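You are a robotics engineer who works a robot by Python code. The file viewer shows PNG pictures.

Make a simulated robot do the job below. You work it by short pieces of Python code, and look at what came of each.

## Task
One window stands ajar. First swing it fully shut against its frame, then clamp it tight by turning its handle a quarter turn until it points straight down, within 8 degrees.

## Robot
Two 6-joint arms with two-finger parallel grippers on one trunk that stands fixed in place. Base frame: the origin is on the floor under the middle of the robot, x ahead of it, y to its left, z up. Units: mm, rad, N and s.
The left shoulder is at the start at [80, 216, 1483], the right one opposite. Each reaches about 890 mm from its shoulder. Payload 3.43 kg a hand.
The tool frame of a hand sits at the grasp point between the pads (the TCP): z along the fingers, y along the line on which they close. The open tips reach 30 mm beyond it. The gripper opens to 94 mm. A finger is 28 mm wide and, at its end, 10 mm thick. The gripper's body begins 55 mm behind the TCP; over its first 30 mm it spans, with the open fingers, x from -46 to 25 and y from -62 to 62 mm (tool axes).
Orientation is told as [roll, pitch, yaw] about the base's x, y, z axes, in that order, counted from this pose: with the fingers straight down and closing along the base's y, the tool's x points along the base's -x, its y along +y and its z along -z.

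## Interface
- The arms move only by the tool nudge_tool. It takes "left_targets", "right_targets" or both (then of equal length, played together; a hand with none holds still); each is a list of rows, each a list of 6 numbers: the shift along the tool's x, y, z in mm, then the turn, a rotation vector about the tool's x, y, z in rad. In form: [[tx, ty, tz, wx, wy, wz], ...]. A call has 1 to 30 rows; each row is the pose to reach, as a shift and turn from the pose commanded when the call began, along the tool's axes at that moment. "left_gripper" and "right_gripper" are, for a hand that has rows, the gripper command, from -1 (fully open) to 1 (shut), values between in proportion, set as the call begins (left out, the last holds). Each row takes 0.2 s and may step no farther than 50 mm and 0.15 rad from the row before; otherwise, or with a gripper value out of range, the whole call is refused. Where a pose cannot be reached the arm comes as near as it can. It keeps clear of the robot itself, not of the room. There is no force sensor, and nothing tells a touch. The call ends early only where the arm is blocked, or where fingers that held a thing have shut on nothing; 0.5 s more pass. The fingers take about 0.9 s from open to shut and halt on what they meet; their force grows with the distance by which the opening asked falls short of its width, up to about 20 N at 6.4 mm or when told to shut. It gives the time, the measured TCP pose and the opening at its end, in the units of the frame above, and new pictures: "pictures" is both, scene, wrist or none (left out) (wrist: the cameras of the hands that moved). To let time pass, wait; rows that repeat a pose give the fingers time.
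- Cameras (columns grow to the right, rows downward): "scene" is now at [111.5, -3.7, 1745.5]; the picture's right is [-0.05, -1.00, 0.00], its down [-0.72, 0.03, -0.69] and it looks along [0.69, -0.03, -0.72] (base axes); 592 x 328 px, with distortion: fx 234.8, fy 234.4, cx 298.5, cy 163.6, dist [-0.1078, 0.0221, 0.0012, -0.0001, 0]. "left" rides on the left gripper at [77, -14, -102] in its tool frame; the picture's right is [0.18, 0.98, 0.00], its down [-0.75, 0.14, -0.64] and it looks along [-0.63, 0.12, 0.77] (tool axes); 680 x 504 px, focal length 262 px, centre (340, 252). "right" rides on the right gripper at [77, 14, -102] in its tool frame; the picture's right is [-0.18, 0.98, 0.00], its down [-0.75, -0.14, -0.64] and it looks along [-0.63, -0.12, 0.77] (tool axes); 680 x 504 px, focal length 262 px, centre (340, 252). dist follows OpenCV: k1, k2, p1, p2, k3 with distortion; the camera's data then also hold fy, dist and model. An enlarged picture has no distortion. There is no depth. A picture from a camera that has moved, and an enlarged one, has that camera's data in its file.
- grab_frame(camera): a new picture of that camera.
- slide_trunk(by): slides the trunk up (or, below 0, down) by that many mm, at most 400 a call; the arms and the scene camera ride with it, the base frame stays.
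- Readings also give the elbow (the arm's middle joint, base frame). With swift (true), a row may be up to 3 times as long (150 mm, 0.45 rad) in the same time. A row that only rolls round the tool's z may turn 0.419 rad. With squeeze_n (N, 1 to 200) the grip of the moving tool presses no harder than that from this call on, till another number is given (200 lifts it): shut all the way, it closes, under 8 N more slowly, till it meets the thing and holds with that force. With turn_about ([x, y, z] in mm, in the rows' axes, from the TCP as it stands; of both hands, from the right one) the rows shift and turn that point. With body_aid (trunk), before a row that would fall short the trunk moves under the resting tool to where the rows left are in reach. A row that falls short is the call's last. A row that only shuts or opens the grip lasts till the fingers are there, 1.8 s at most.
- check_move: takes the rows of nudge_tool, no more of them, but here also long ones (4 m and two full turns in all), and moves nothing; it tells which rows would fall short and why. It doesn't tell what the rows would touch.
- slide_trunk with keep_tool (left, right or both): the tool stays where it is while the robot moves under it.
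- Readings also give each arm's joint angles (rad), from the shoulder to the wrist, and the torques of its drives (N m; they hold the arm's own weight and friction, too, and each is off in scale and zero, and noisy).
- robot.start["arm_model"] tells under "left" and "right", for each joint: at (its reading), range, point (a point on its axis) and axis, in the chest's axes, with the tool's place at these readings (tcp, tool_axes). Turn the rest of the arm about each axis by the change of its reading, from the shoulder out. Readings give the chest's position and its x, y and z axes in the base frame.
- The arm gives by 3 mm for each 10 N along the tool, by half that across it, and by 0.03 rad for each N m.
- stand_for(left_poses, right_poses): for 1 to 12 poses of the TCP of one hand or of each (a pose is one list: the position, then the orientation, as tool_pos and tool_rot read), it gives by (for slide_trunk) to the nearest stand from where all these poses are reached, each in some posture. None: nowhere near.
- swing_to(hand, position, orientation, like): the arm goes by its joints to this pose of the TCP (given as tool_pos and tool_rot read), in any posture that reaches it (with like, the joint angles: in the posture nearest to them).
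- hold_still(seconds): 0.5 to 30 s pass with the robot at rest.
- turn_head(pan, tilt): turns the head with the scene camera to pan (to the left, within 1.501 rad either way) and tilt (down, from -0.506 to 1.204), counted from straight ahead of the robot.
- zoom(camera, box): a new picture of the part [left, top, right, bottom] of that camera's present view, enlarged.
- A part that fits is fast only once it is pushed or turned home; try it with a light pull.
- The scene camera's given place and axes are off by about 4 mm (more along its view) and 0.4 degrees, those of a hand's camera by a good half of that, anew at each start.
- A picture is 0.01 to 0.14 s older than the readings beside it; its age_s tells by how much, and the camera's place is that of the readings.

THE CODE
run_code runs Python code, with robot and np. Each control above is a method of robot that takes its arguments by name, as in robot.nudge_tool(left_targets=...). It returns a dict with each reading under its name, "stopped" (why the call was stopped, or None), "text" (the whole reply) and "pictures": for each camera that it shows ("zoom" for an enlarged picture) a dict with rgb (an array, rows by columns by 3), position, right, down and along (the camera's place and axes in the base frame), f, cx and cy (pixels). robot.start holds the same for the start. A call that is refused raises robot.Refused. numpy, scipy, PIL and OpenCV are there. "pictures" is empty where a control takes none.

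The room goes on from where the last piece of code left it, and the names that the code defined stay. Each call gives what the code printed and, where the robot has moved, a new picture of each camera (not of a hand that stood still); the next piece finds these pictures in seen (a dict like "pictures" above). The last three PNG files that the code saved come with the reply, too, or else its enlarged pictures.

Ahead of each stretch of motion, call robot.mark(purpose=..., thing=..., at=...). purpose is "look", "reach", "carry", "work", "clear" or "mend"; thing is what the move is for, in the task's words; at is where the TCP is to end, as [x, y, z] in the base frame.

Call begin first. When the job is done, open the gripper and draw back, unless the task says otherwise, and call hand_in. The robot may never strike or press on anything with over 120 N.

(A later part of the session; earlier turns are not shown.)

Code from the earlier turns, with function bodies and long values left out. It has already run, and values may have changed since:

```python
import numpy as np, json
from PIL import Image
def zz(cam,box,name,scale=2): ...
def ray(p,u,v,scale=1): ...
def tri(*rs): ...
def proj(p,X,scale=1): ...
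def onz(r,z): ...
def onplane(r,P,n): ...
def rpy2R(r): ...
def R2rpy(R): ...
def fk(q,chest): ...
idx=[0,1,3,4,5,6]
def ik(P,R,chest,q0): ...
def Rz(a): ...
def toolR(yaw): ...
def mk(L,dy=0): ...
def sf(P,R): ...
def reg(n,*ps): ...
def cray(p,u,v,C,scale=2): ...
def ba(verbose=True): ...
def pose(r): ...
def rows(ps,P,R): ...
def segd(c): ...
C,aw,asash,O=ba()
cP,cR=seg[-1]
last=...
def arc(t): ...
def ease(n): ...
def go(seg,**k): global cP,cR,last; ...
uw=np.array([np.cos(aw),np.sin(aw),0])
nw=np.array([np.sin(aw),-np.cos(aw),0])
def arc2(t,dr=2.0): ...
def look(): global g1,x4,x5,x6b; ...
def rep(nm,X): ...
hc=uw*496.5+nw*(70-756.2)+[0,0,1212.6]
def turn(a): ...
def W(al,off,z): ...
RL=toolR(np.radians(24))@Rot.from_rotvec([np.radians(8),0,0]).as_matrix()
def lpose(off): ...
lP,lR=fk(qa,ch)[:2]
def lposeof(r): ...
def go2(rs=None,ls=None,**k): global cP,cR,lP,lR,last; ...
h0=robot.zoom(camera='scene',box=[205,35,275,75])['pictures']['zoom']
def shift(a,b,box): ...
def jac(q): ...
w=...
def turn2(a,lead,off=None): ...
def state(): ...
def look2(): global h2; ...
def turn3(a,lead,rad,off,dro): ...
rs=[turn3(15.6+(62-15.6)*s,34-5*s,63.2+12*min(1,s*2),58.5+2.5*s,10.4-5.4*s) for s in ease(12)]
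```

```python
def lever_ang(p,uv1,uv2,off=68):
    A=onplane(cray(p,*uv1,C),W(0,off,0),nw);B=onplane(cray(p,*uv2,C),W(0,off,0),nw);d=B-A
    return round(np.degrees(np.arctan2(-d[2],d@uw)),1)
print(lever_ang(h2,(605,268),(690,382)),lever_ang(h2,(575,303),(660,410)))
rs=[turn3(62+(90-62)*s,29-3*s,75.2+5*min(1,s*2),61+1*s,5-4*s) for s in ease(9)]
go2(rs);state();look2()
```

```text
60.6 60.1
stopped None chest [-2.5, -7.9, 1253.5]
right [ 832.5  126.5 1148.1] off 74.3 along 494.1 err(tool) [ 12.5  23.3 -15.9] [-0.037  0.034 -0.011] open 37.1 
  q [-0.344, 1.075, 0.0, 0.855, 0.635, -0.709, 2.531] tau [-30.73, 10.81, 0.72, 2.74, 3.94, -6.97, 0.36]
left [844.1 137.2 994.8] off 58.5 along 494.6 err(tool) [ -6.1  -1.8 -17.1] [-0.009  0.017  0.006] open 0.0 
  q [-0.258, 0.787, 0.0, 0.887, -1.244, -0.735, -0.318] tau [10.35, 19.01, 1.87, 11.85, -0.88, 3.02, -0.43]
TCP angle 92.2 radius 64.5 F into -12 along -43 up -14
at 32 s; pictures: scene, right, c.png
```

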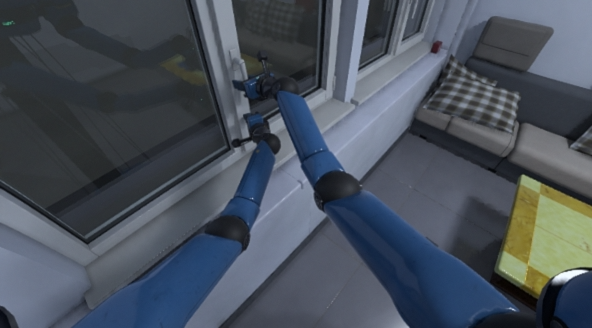

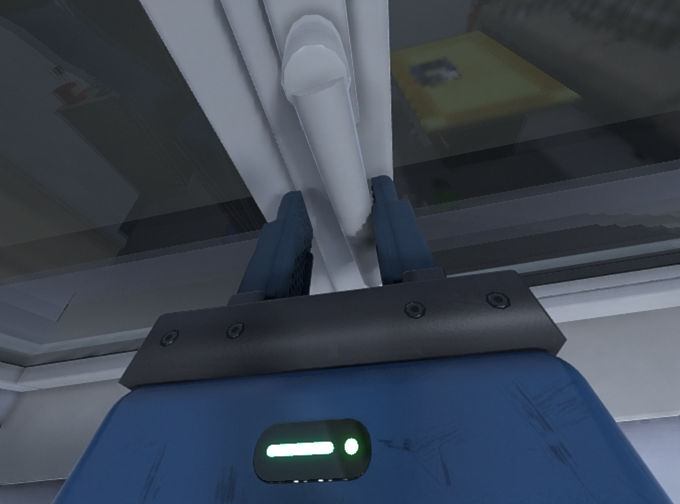

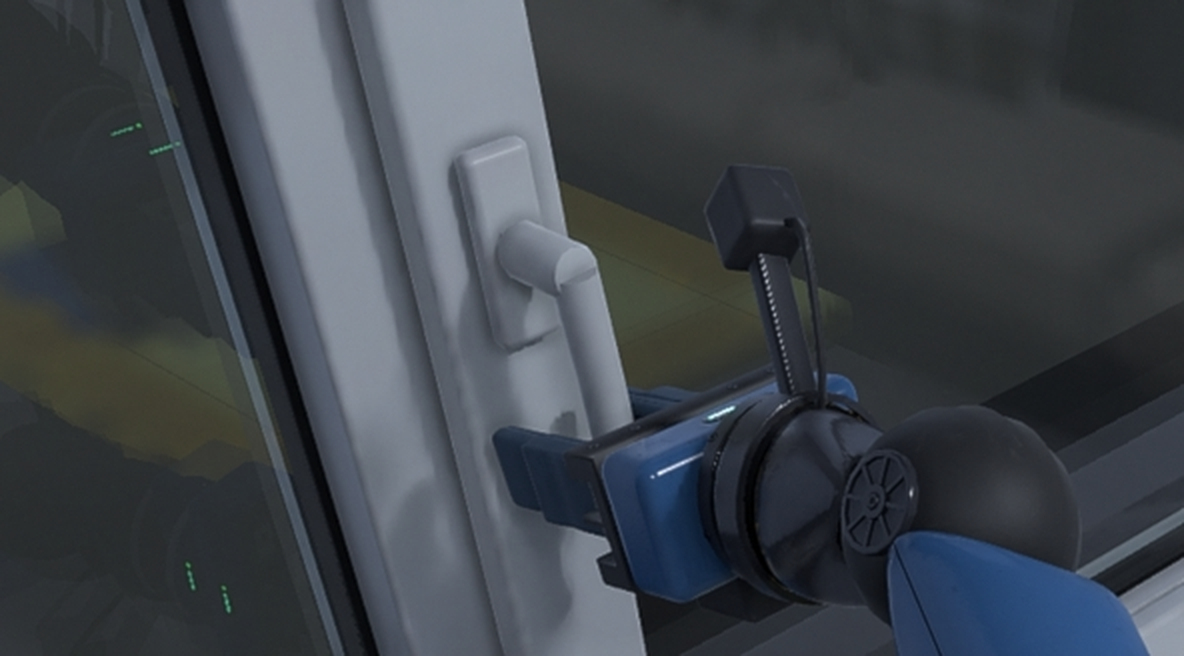

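```python
print(lever_ang(h2,(600,281),(634,420)),lever_ang(h2,(558,298),(592,440)))
k1=zz('right',[220,0,460,300],'a.png',2);reg(1,k1)
k2=zz('left',[420,200,680,400],'b.png',2);reg(2,k2)
for a in (80,85,90):
    t=np.radians(a);print(a,[proj(k1,W(496.5+r_*np.cos(t),69,1212.6-r_*np.sin(t)),2).round() for r_ in (0,60,118)],[proj(k2,W(496.5+r_*np.cos(t),69,1212.6-r_*np.sin(t)),2).round() for r_ in (0,60,118)])
```

```text
85.6 87.1
a.png {'position': array([ 780.9,   59.6, 1245.1]), 'right': array([ 0.6383, -0.7487, -0.1793]), 'down': array([-0.6756, -0.4329, -0.5968]), 'along': array([ 0.3693,  0.502 , -0.782 ]), 'f': 439.4, 'cx': 340.0, 'cy': 423.4, 'age_s': 0.047} (504, 680, 3)
b.png {'position': array([718.4, 163.9, 995.5]), 'right': array([0.046 , 0.2131, 0.9759]), 'down': array([-0.2452, -0.9447,  0.2178]), 'along': array([ 0.9684, -0.2494,  0.0087]), 'f': 659.1, 'cx': -176.8, 'cy': 131.0, 'age_s': 0.048} (504, 680, 3)
80 [array([580., 316.]), array([761., 740.]), array([844., 935.])] [array([1833.,  798.]), array([1121.,  690.]), array([512., 598.])]
85 [array([580., 316.]), array([726., 749.]), array([792., 947.])] [array([1833.,  798.]), array([1171.,  677.]), array([568., 566.])]
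90 [array([580., 316.]), array([691., 757.]), array([741., 956.])] [array([1833.,  798.]), array([1229.,  664.]), array([641., 533.])]
at 35 s; pictures: a.png, b.png
```

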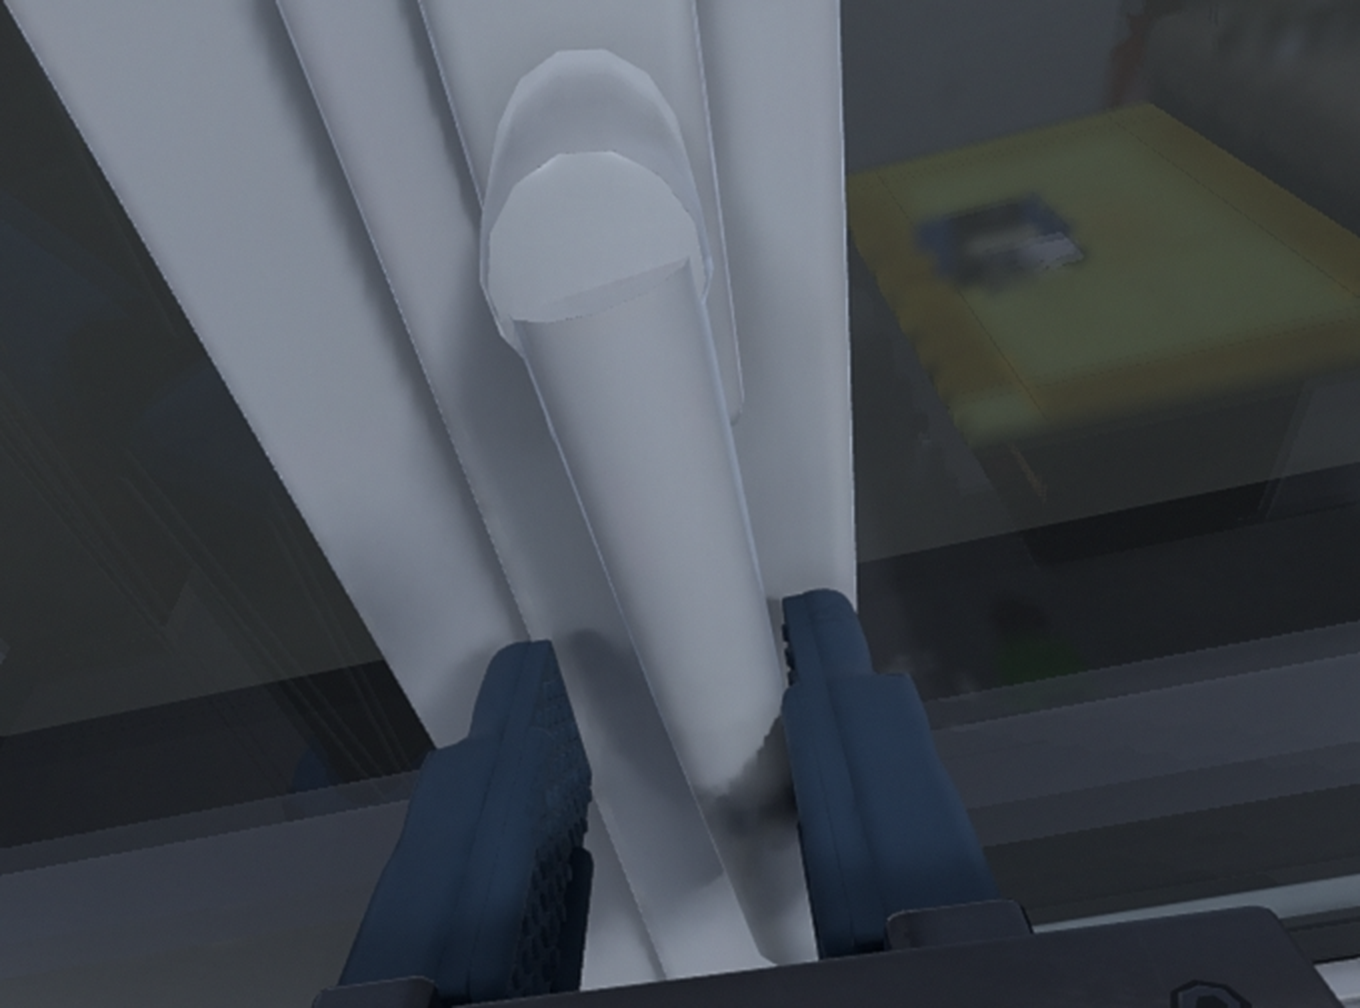

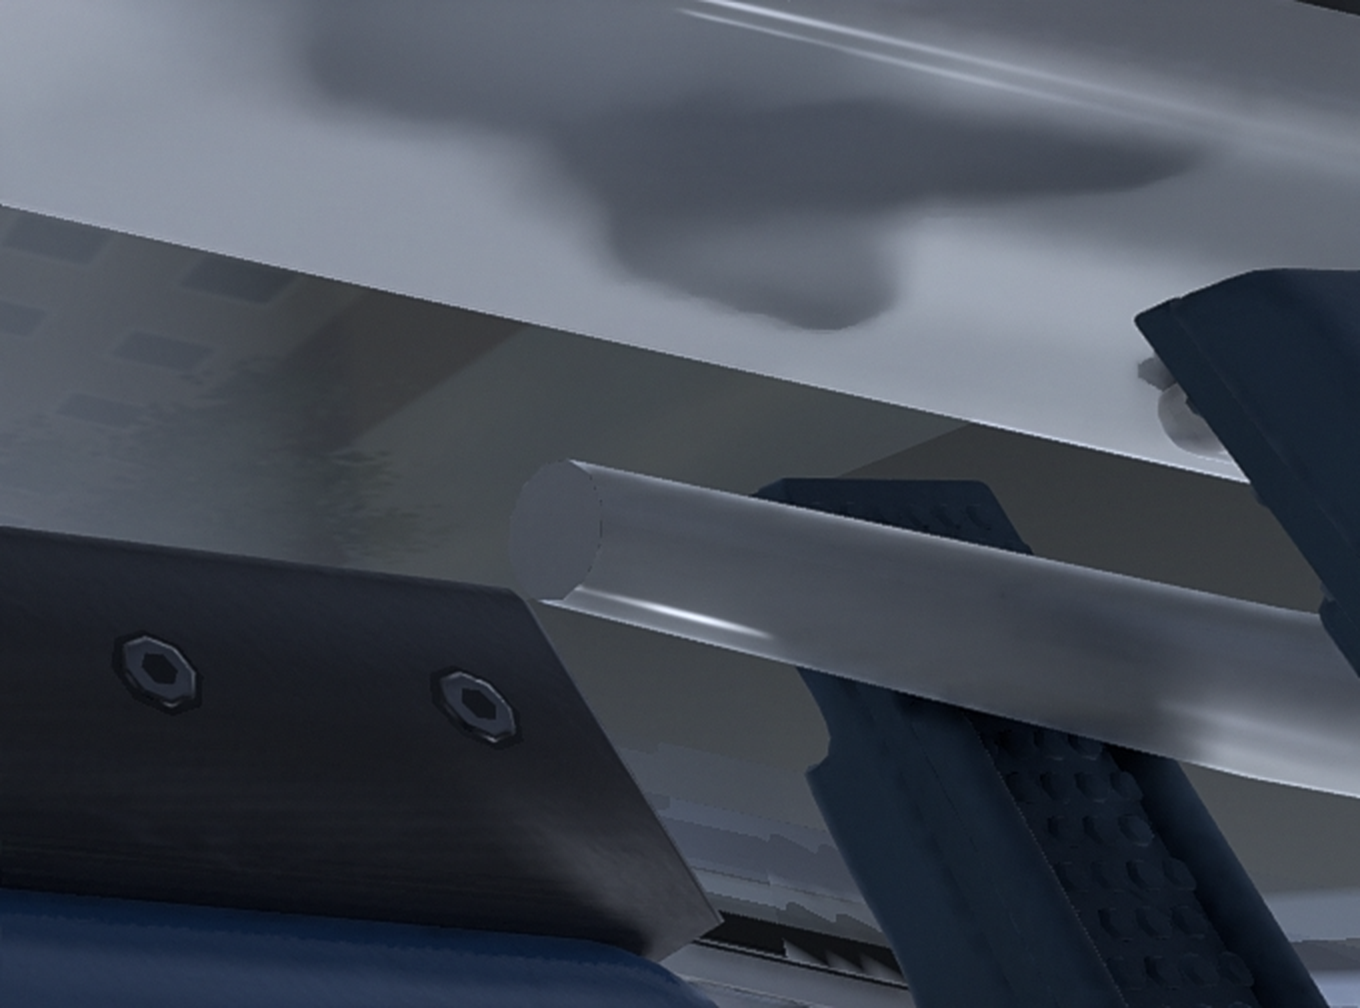

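```python
rs=[turn3(92,26.5,80.2,62,0),turn3(94,27,80.2,62,-1.5),turn3(94.4,27,80.2,62,-2)]
rs+=[turn3(94,23,78,63,-2),turn3(92.5,13,73,66,-1.5),turn3(91,4,68,69,-.5),turn3(90,0,66,70,0)]
go2(rs);state();look2()
k1=zz('right',[220,0,460,300],'a.png',2);reg(1,k1)
for a in (85,90,95):
    t=np.radians(a);print(a,[proj(k1,W(496.5+r_*np.cos(t),69,1212.6-r_*np.sin(t)),2).round() for r_ in (0,60,118)])
```

```text
stopped None chest [-3.0, -4.7, 1253.2]
right [ 836.   120.9 1148.6] off 75.7 along 500.5 err(tool) [ 0.5  4.  -6.1] [-0.004  0.008 -0.003] open 18.3 
  q [-0.316, 1.093, 0.0, 0.833, 0.675, -0.754, 2.485] tau [-7.2, 29.99, -0.16, 12.97, 2.01, 0.29, 0.15]
left [843.9 137.4 994.9] off 58.5 along 494.3 err(tool) [ -5.8  -1.7 -17.2] [-0.004  0.005  0.005] open 0.0 
  q [-0.264, 0.791, 0.0, 0.883, -1.241, -0.724, -0.321] tau [15.65, 19.83, 2.34, 11.63, -1.29, 0.58, -0.25]
TCP angle 86.4 radius 64.1 F into -6 along -11 up 7
a.png {'position': array([ 787.6,   54.6, 1246.1]), 'right': array([ 0.6568, -0.7335, -0.1747]), 'down': array([-0.6722, -0.4644, -0.5766]), 'along': array([ 0.3419,  0.4962, -0.7981]), 'f': 439.4, 'cx': 340.0, 'cy': 423.4, 'age_s': 0.04} (504, 680, 3)
85 [array([514., 315.]), array([683., 743.]), array([759., 936.])]
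90 [array([514., 315.]), array([648., 750.]), array([708., 944.])]
95 [array([514., 315.]), array([613., 754.]), array([656., 949.])]
at 39 s; pictures: scene, right, c.png, a.png
```

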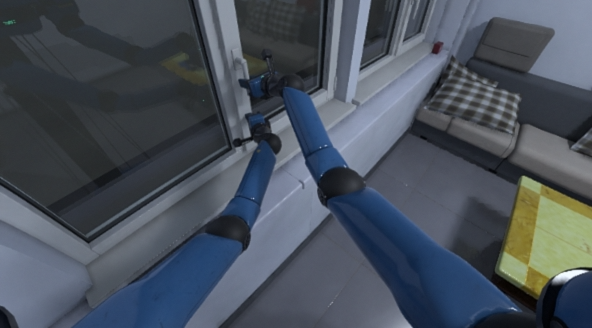

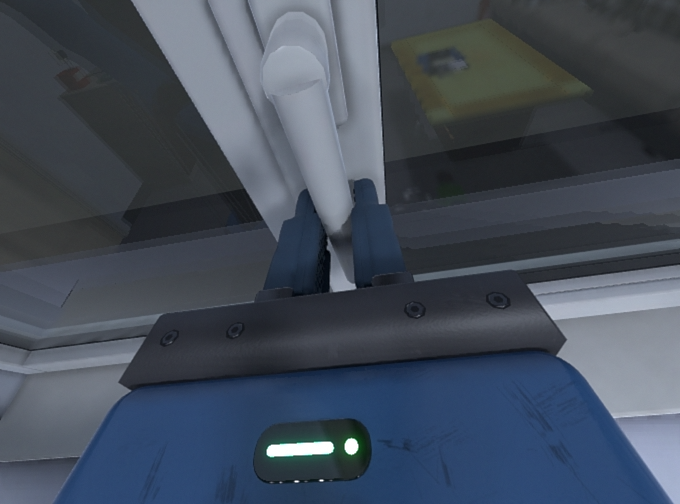

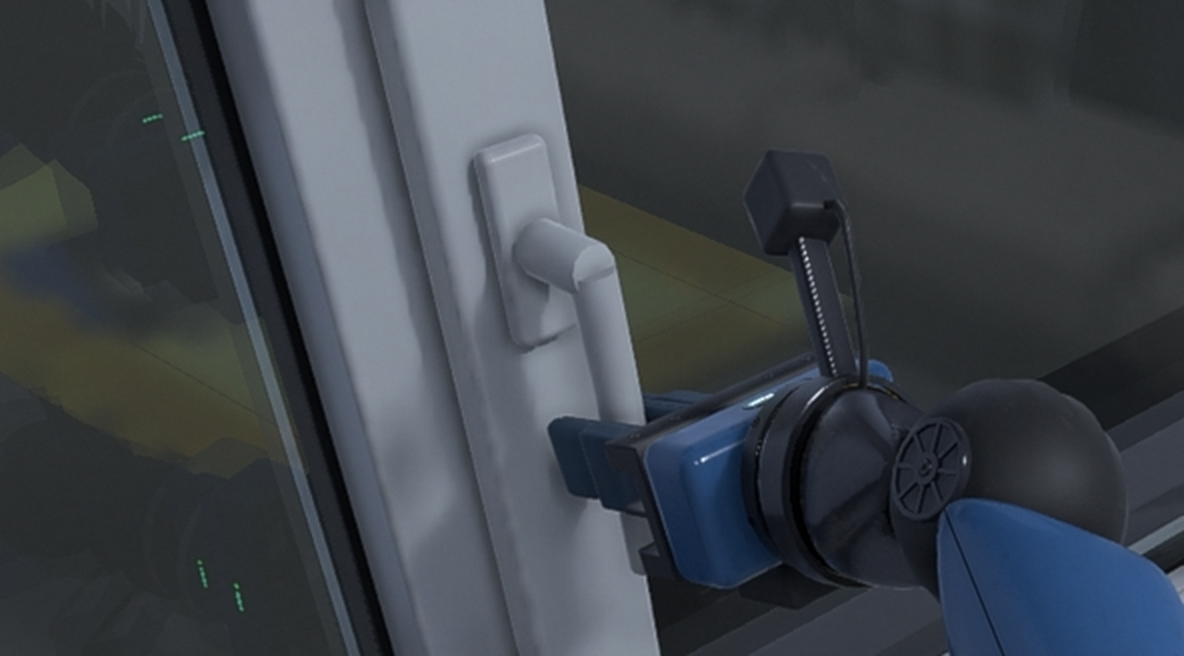

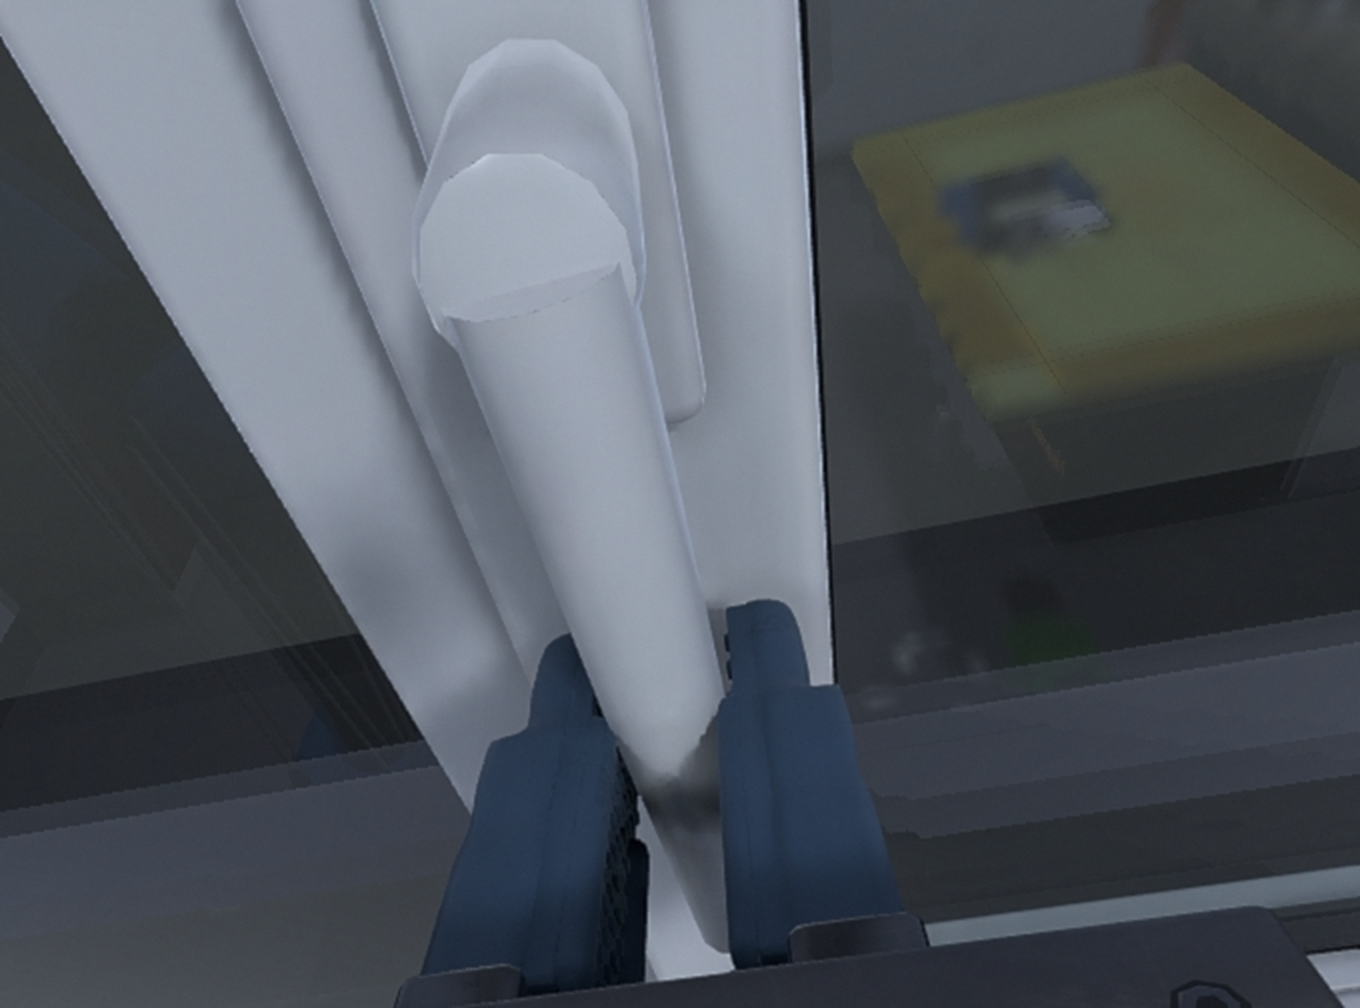

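```python
P0r,R0r=cP.copy(),cR.copy();P0l=lP.copy()
backr=nw*125+np.array([-15,-25,10.]);backl=nw*40-RL[:,2]*100*np.array([1,1,0])
r1=[(P0r+nw*d,R0r) for d in (0,1,3,6)];l1_=[(P0l+nw*d,RL) for d in (6,17,30,40)]
r2=[(P0r+nw*6+(backr-nw*6)*s,R0r) for s in ease(6)];l2=[(P0l+nw*40+(backl-nw*40)*s,RL) for s in ease(6)]
t=robot.check_move(right_targets=rows(r1+r2,cP,cR),left_targets=rows(l1_+l2,lP,lR))['text'];print(t)
if 'fall short' not in t:
    robot.mark(purpose='clear',thing='window handle',at=r2[-1][0].round().tolist())
    go2(r1,l1_,right_gripper=-1)
    if last['right_opening']>45 and not last['stopped']: go2(r2,l2,left_gripper=-1)
look2()
k1=zz('right',[220,0,460,300],'a.png',2);reg(1,k1)
h3=robot.zoom(camera='scene',box=[205,35,275,75])['pictures']['zoom']
print('bead',shift(h0,h3,(20,100,90,200)),'lip',shift(h0,h3,(155,100,215,200)),'plate',shift(h0,h3,(225,100,305,170)))
x5=zz('scene',[215,105,335,175],'b.png');reg(0,x5)
```

```text
every row is in reach
stopped None chest [0.6, -0.2, 1254.0]
right [ 834.4  125.3 1146.6] off 73.8 along 496.2 err(tool) [ 0.5 -0.3  2.1] [0.002 0.001 0.002] open 93.5 
  q [-0.318, 1.072, 0.0, 0.888, 0.661, -0.784, 2.517] tau [0.0, 25.42, 0.32, 10.33, 0.15, 0.8, -0.03]
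left [829.1 124.5 995.4] off 78.1 along 493.1 err(tool) [2.5 1.4 1.2] [ 0.    -0.001  0.002] open 0.0 
  q [-0.3, 0.733, 0.0, 0.997, -1.196, -0.775, -0.386] tau [1.44, 13.46, 1.61, 10.34, -0.68, 0.9, -0.23]
stopped None chest [0.5, -0.6, 1254.0]
right [ 732.2   15.  1157.9] off 224.0 along 503.1 err(tool) [ 1.1 -0.7 -1.1] [0.001 0.001 0.002] open 93.5 
  q [-0.176, 0.735, 0.0, 1.628, 0.639, -1.178, 2.698] tau [-0.42, 21.53, 0.4, 8.08, 0.22, 1.02, -0.06]
left [738.6  84.1 993.8] off 171.0 along 458.4 err(tool) [ 2.4 -0.2  1.4] [-0.002  0.004 -0.005] open 93.7 
  q [-0.428, 0.504, 0.0, 1.4, -1.14, -0.96, -0.518] tau [-0.18, 11.57, 2.53, 9.57, -0.96, 0.9, -0.37]
a.png {'position': array([ 686.5,  -52. , 1257.9]), 'right': array([ 0.6587, -0.7304, -0.1806]), 'down': array([-0.6746, -0.4669, -0.5718]), 'along': array([ 0.3333,  0.4985, -0.8003]), 'f': 439.4, 'cx': 340.0, 'cy': 423.4, 'age_s': 0.043} (504, 680, 3)
bead [0.95 2.7 ] lip [0.9 2.7] plate [0.74 2.7 ]
b.png {'position': array([ 111.3,   -3.8, 1515.4]), 'right': array([-0.0461, -0.9989,  0.    ]), 'down': array([-0.7236,  0.0334, -0.6894]), 'along': array([ 0.6887, -0.0317, -0.7244]), 'f': 1077.0, 'cx': 407.0, 'cy': 275.3, 'age_s': 0.046} (328, 592, 3)
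at 43 s; pictures: scene, right, left, c.png, a.png, b.png
```

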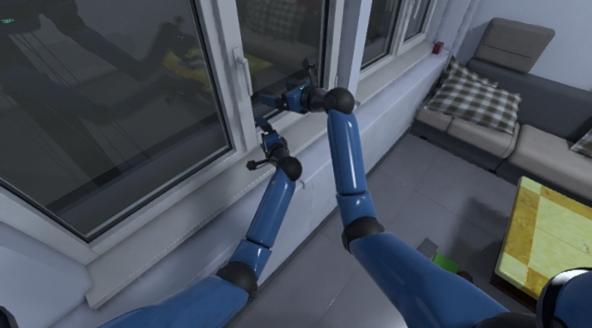

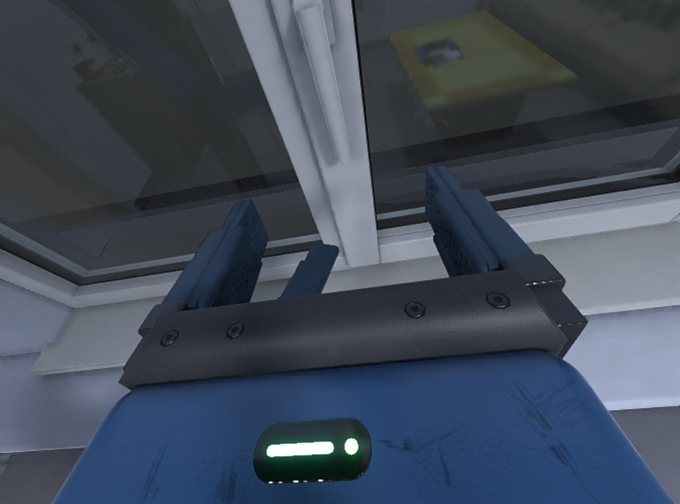

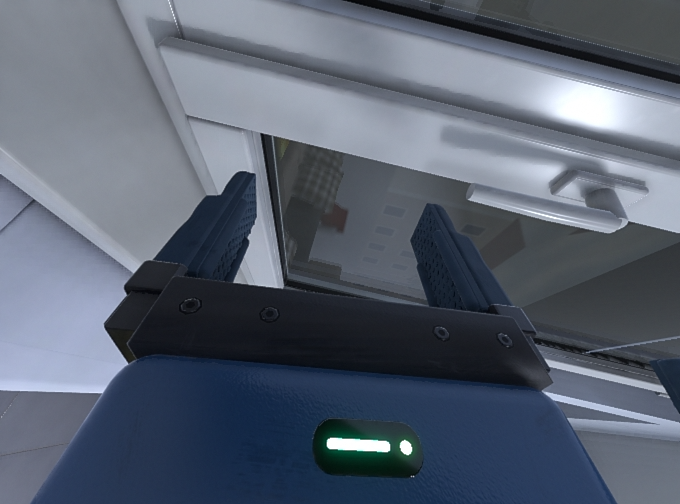

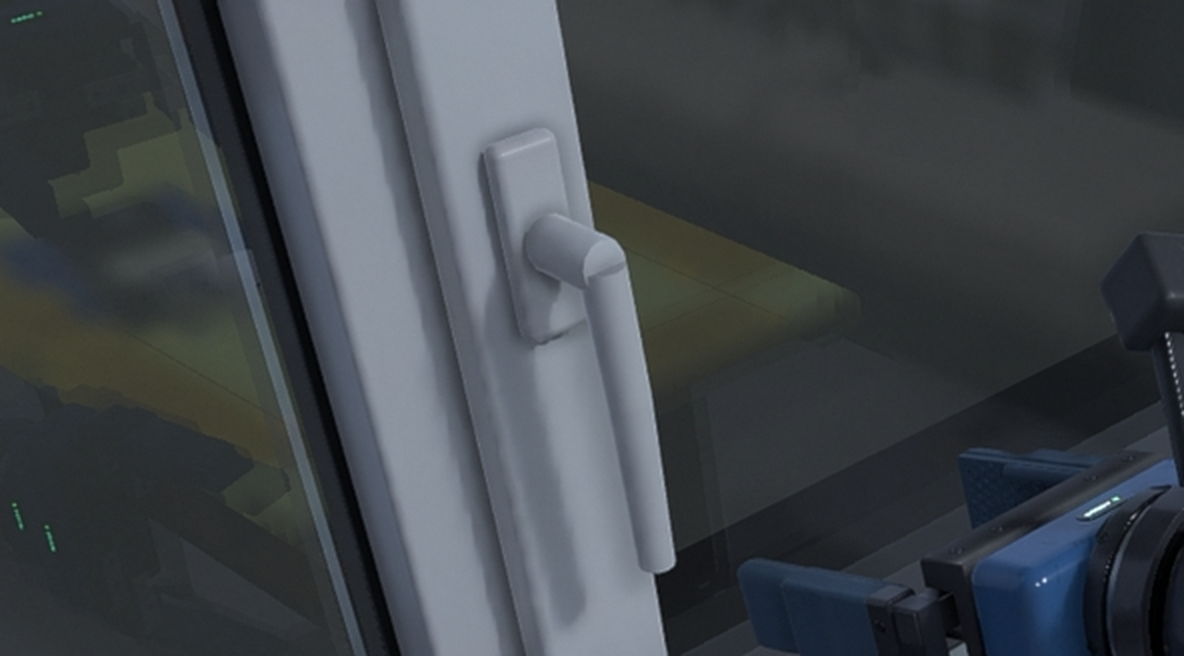

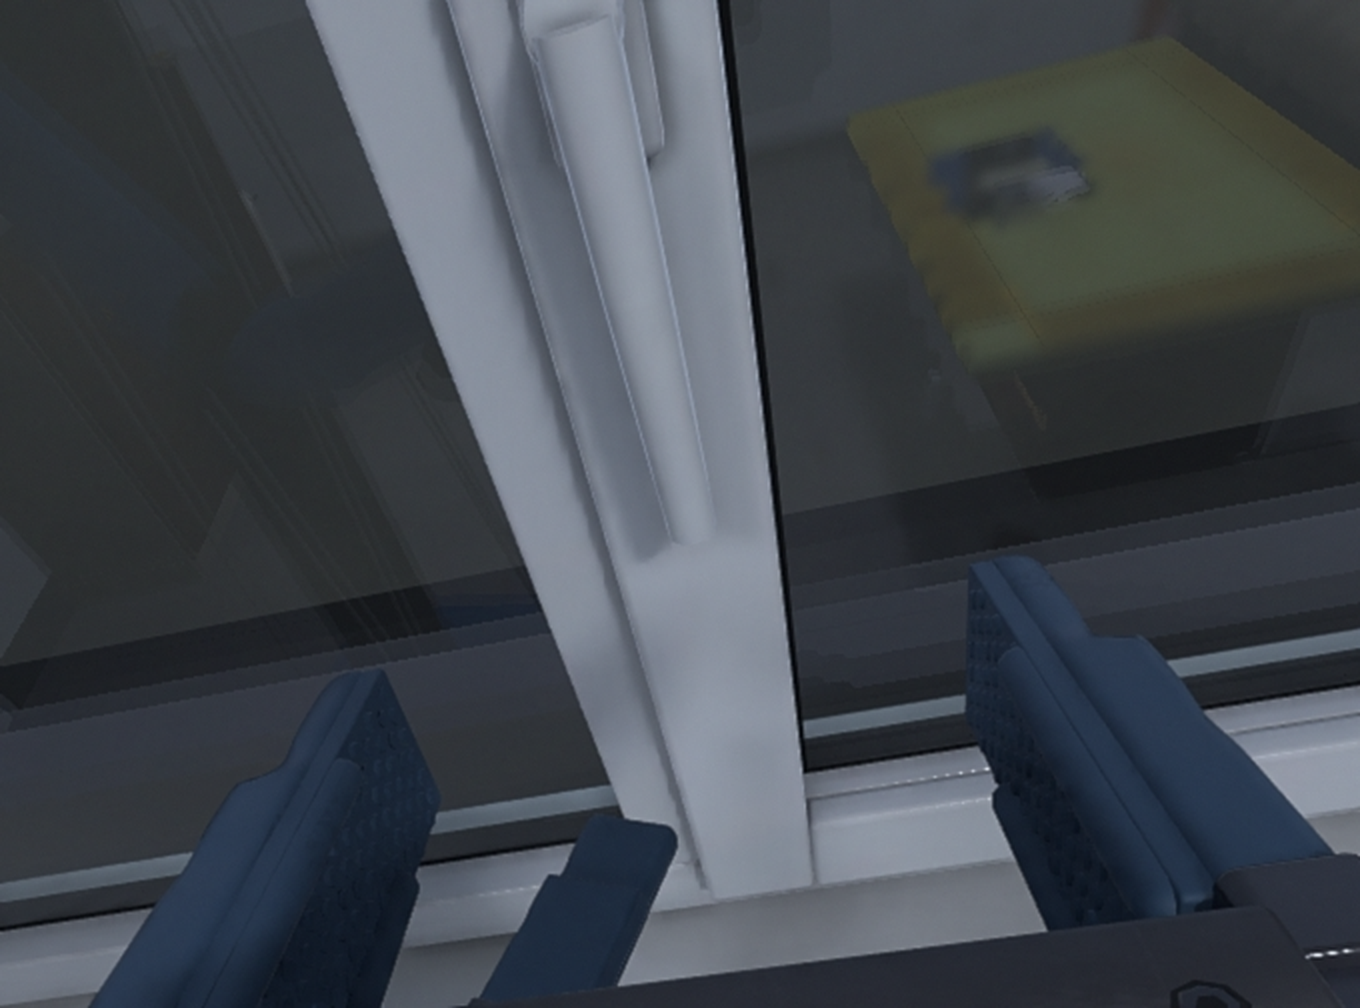

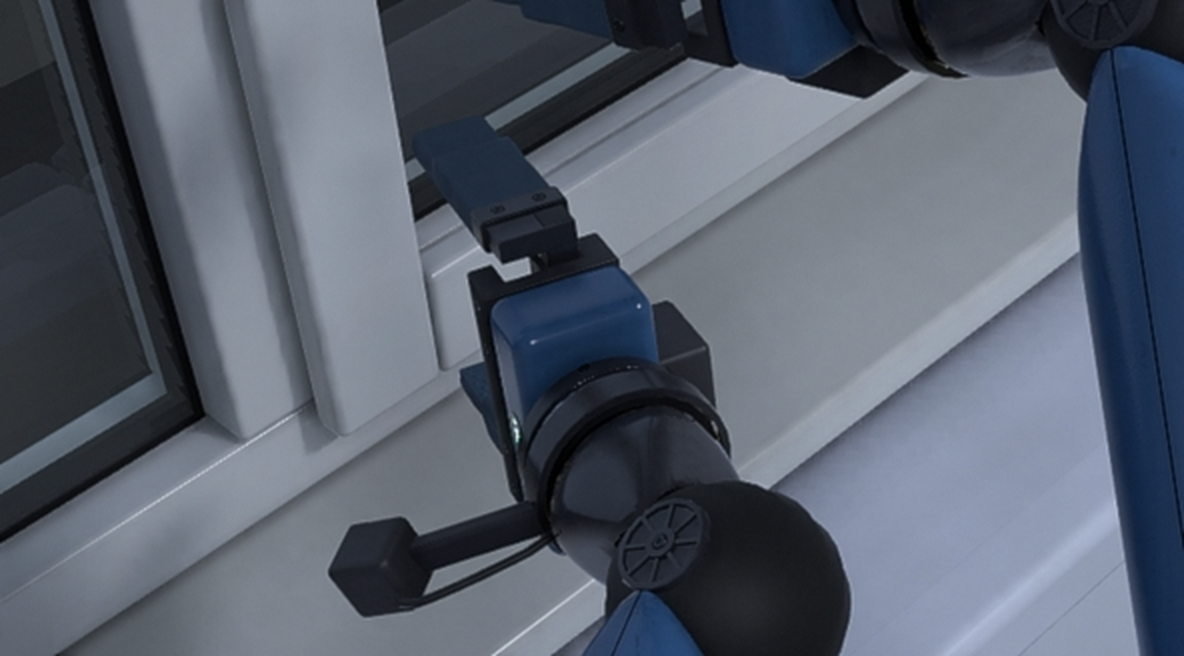

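```python
print('scene',lever_ang(h2,(605,268),(658,562)),'wrist',lever_ang(k1,(574,28),(693,535)),'stile edge',lever_ang(k1,(718,0),(804,770),25))
A=tri(cray(h2,605,268,C),cray(k1,574,28,C));B=tri(cray(h2,658,564,C),cray(k1,693,530,C));d=B[0]-A[0];print(A,B,np.degrees(np.arctan2(-d[2],d@uw)))
```

```text
scene 89.2 wrist 88.3 stile edge 89.9
(array([ 838.7,  126.2, 1212.9]), [0.7, 0.7]) (array([ 844.4,  126.5, 1092.9]), [1.2, 1.2]) 88.19290028882635
at 43 s; pictures: none, as the robot has not moved
```

Request:
hand_in()

```text
Handed in.
```

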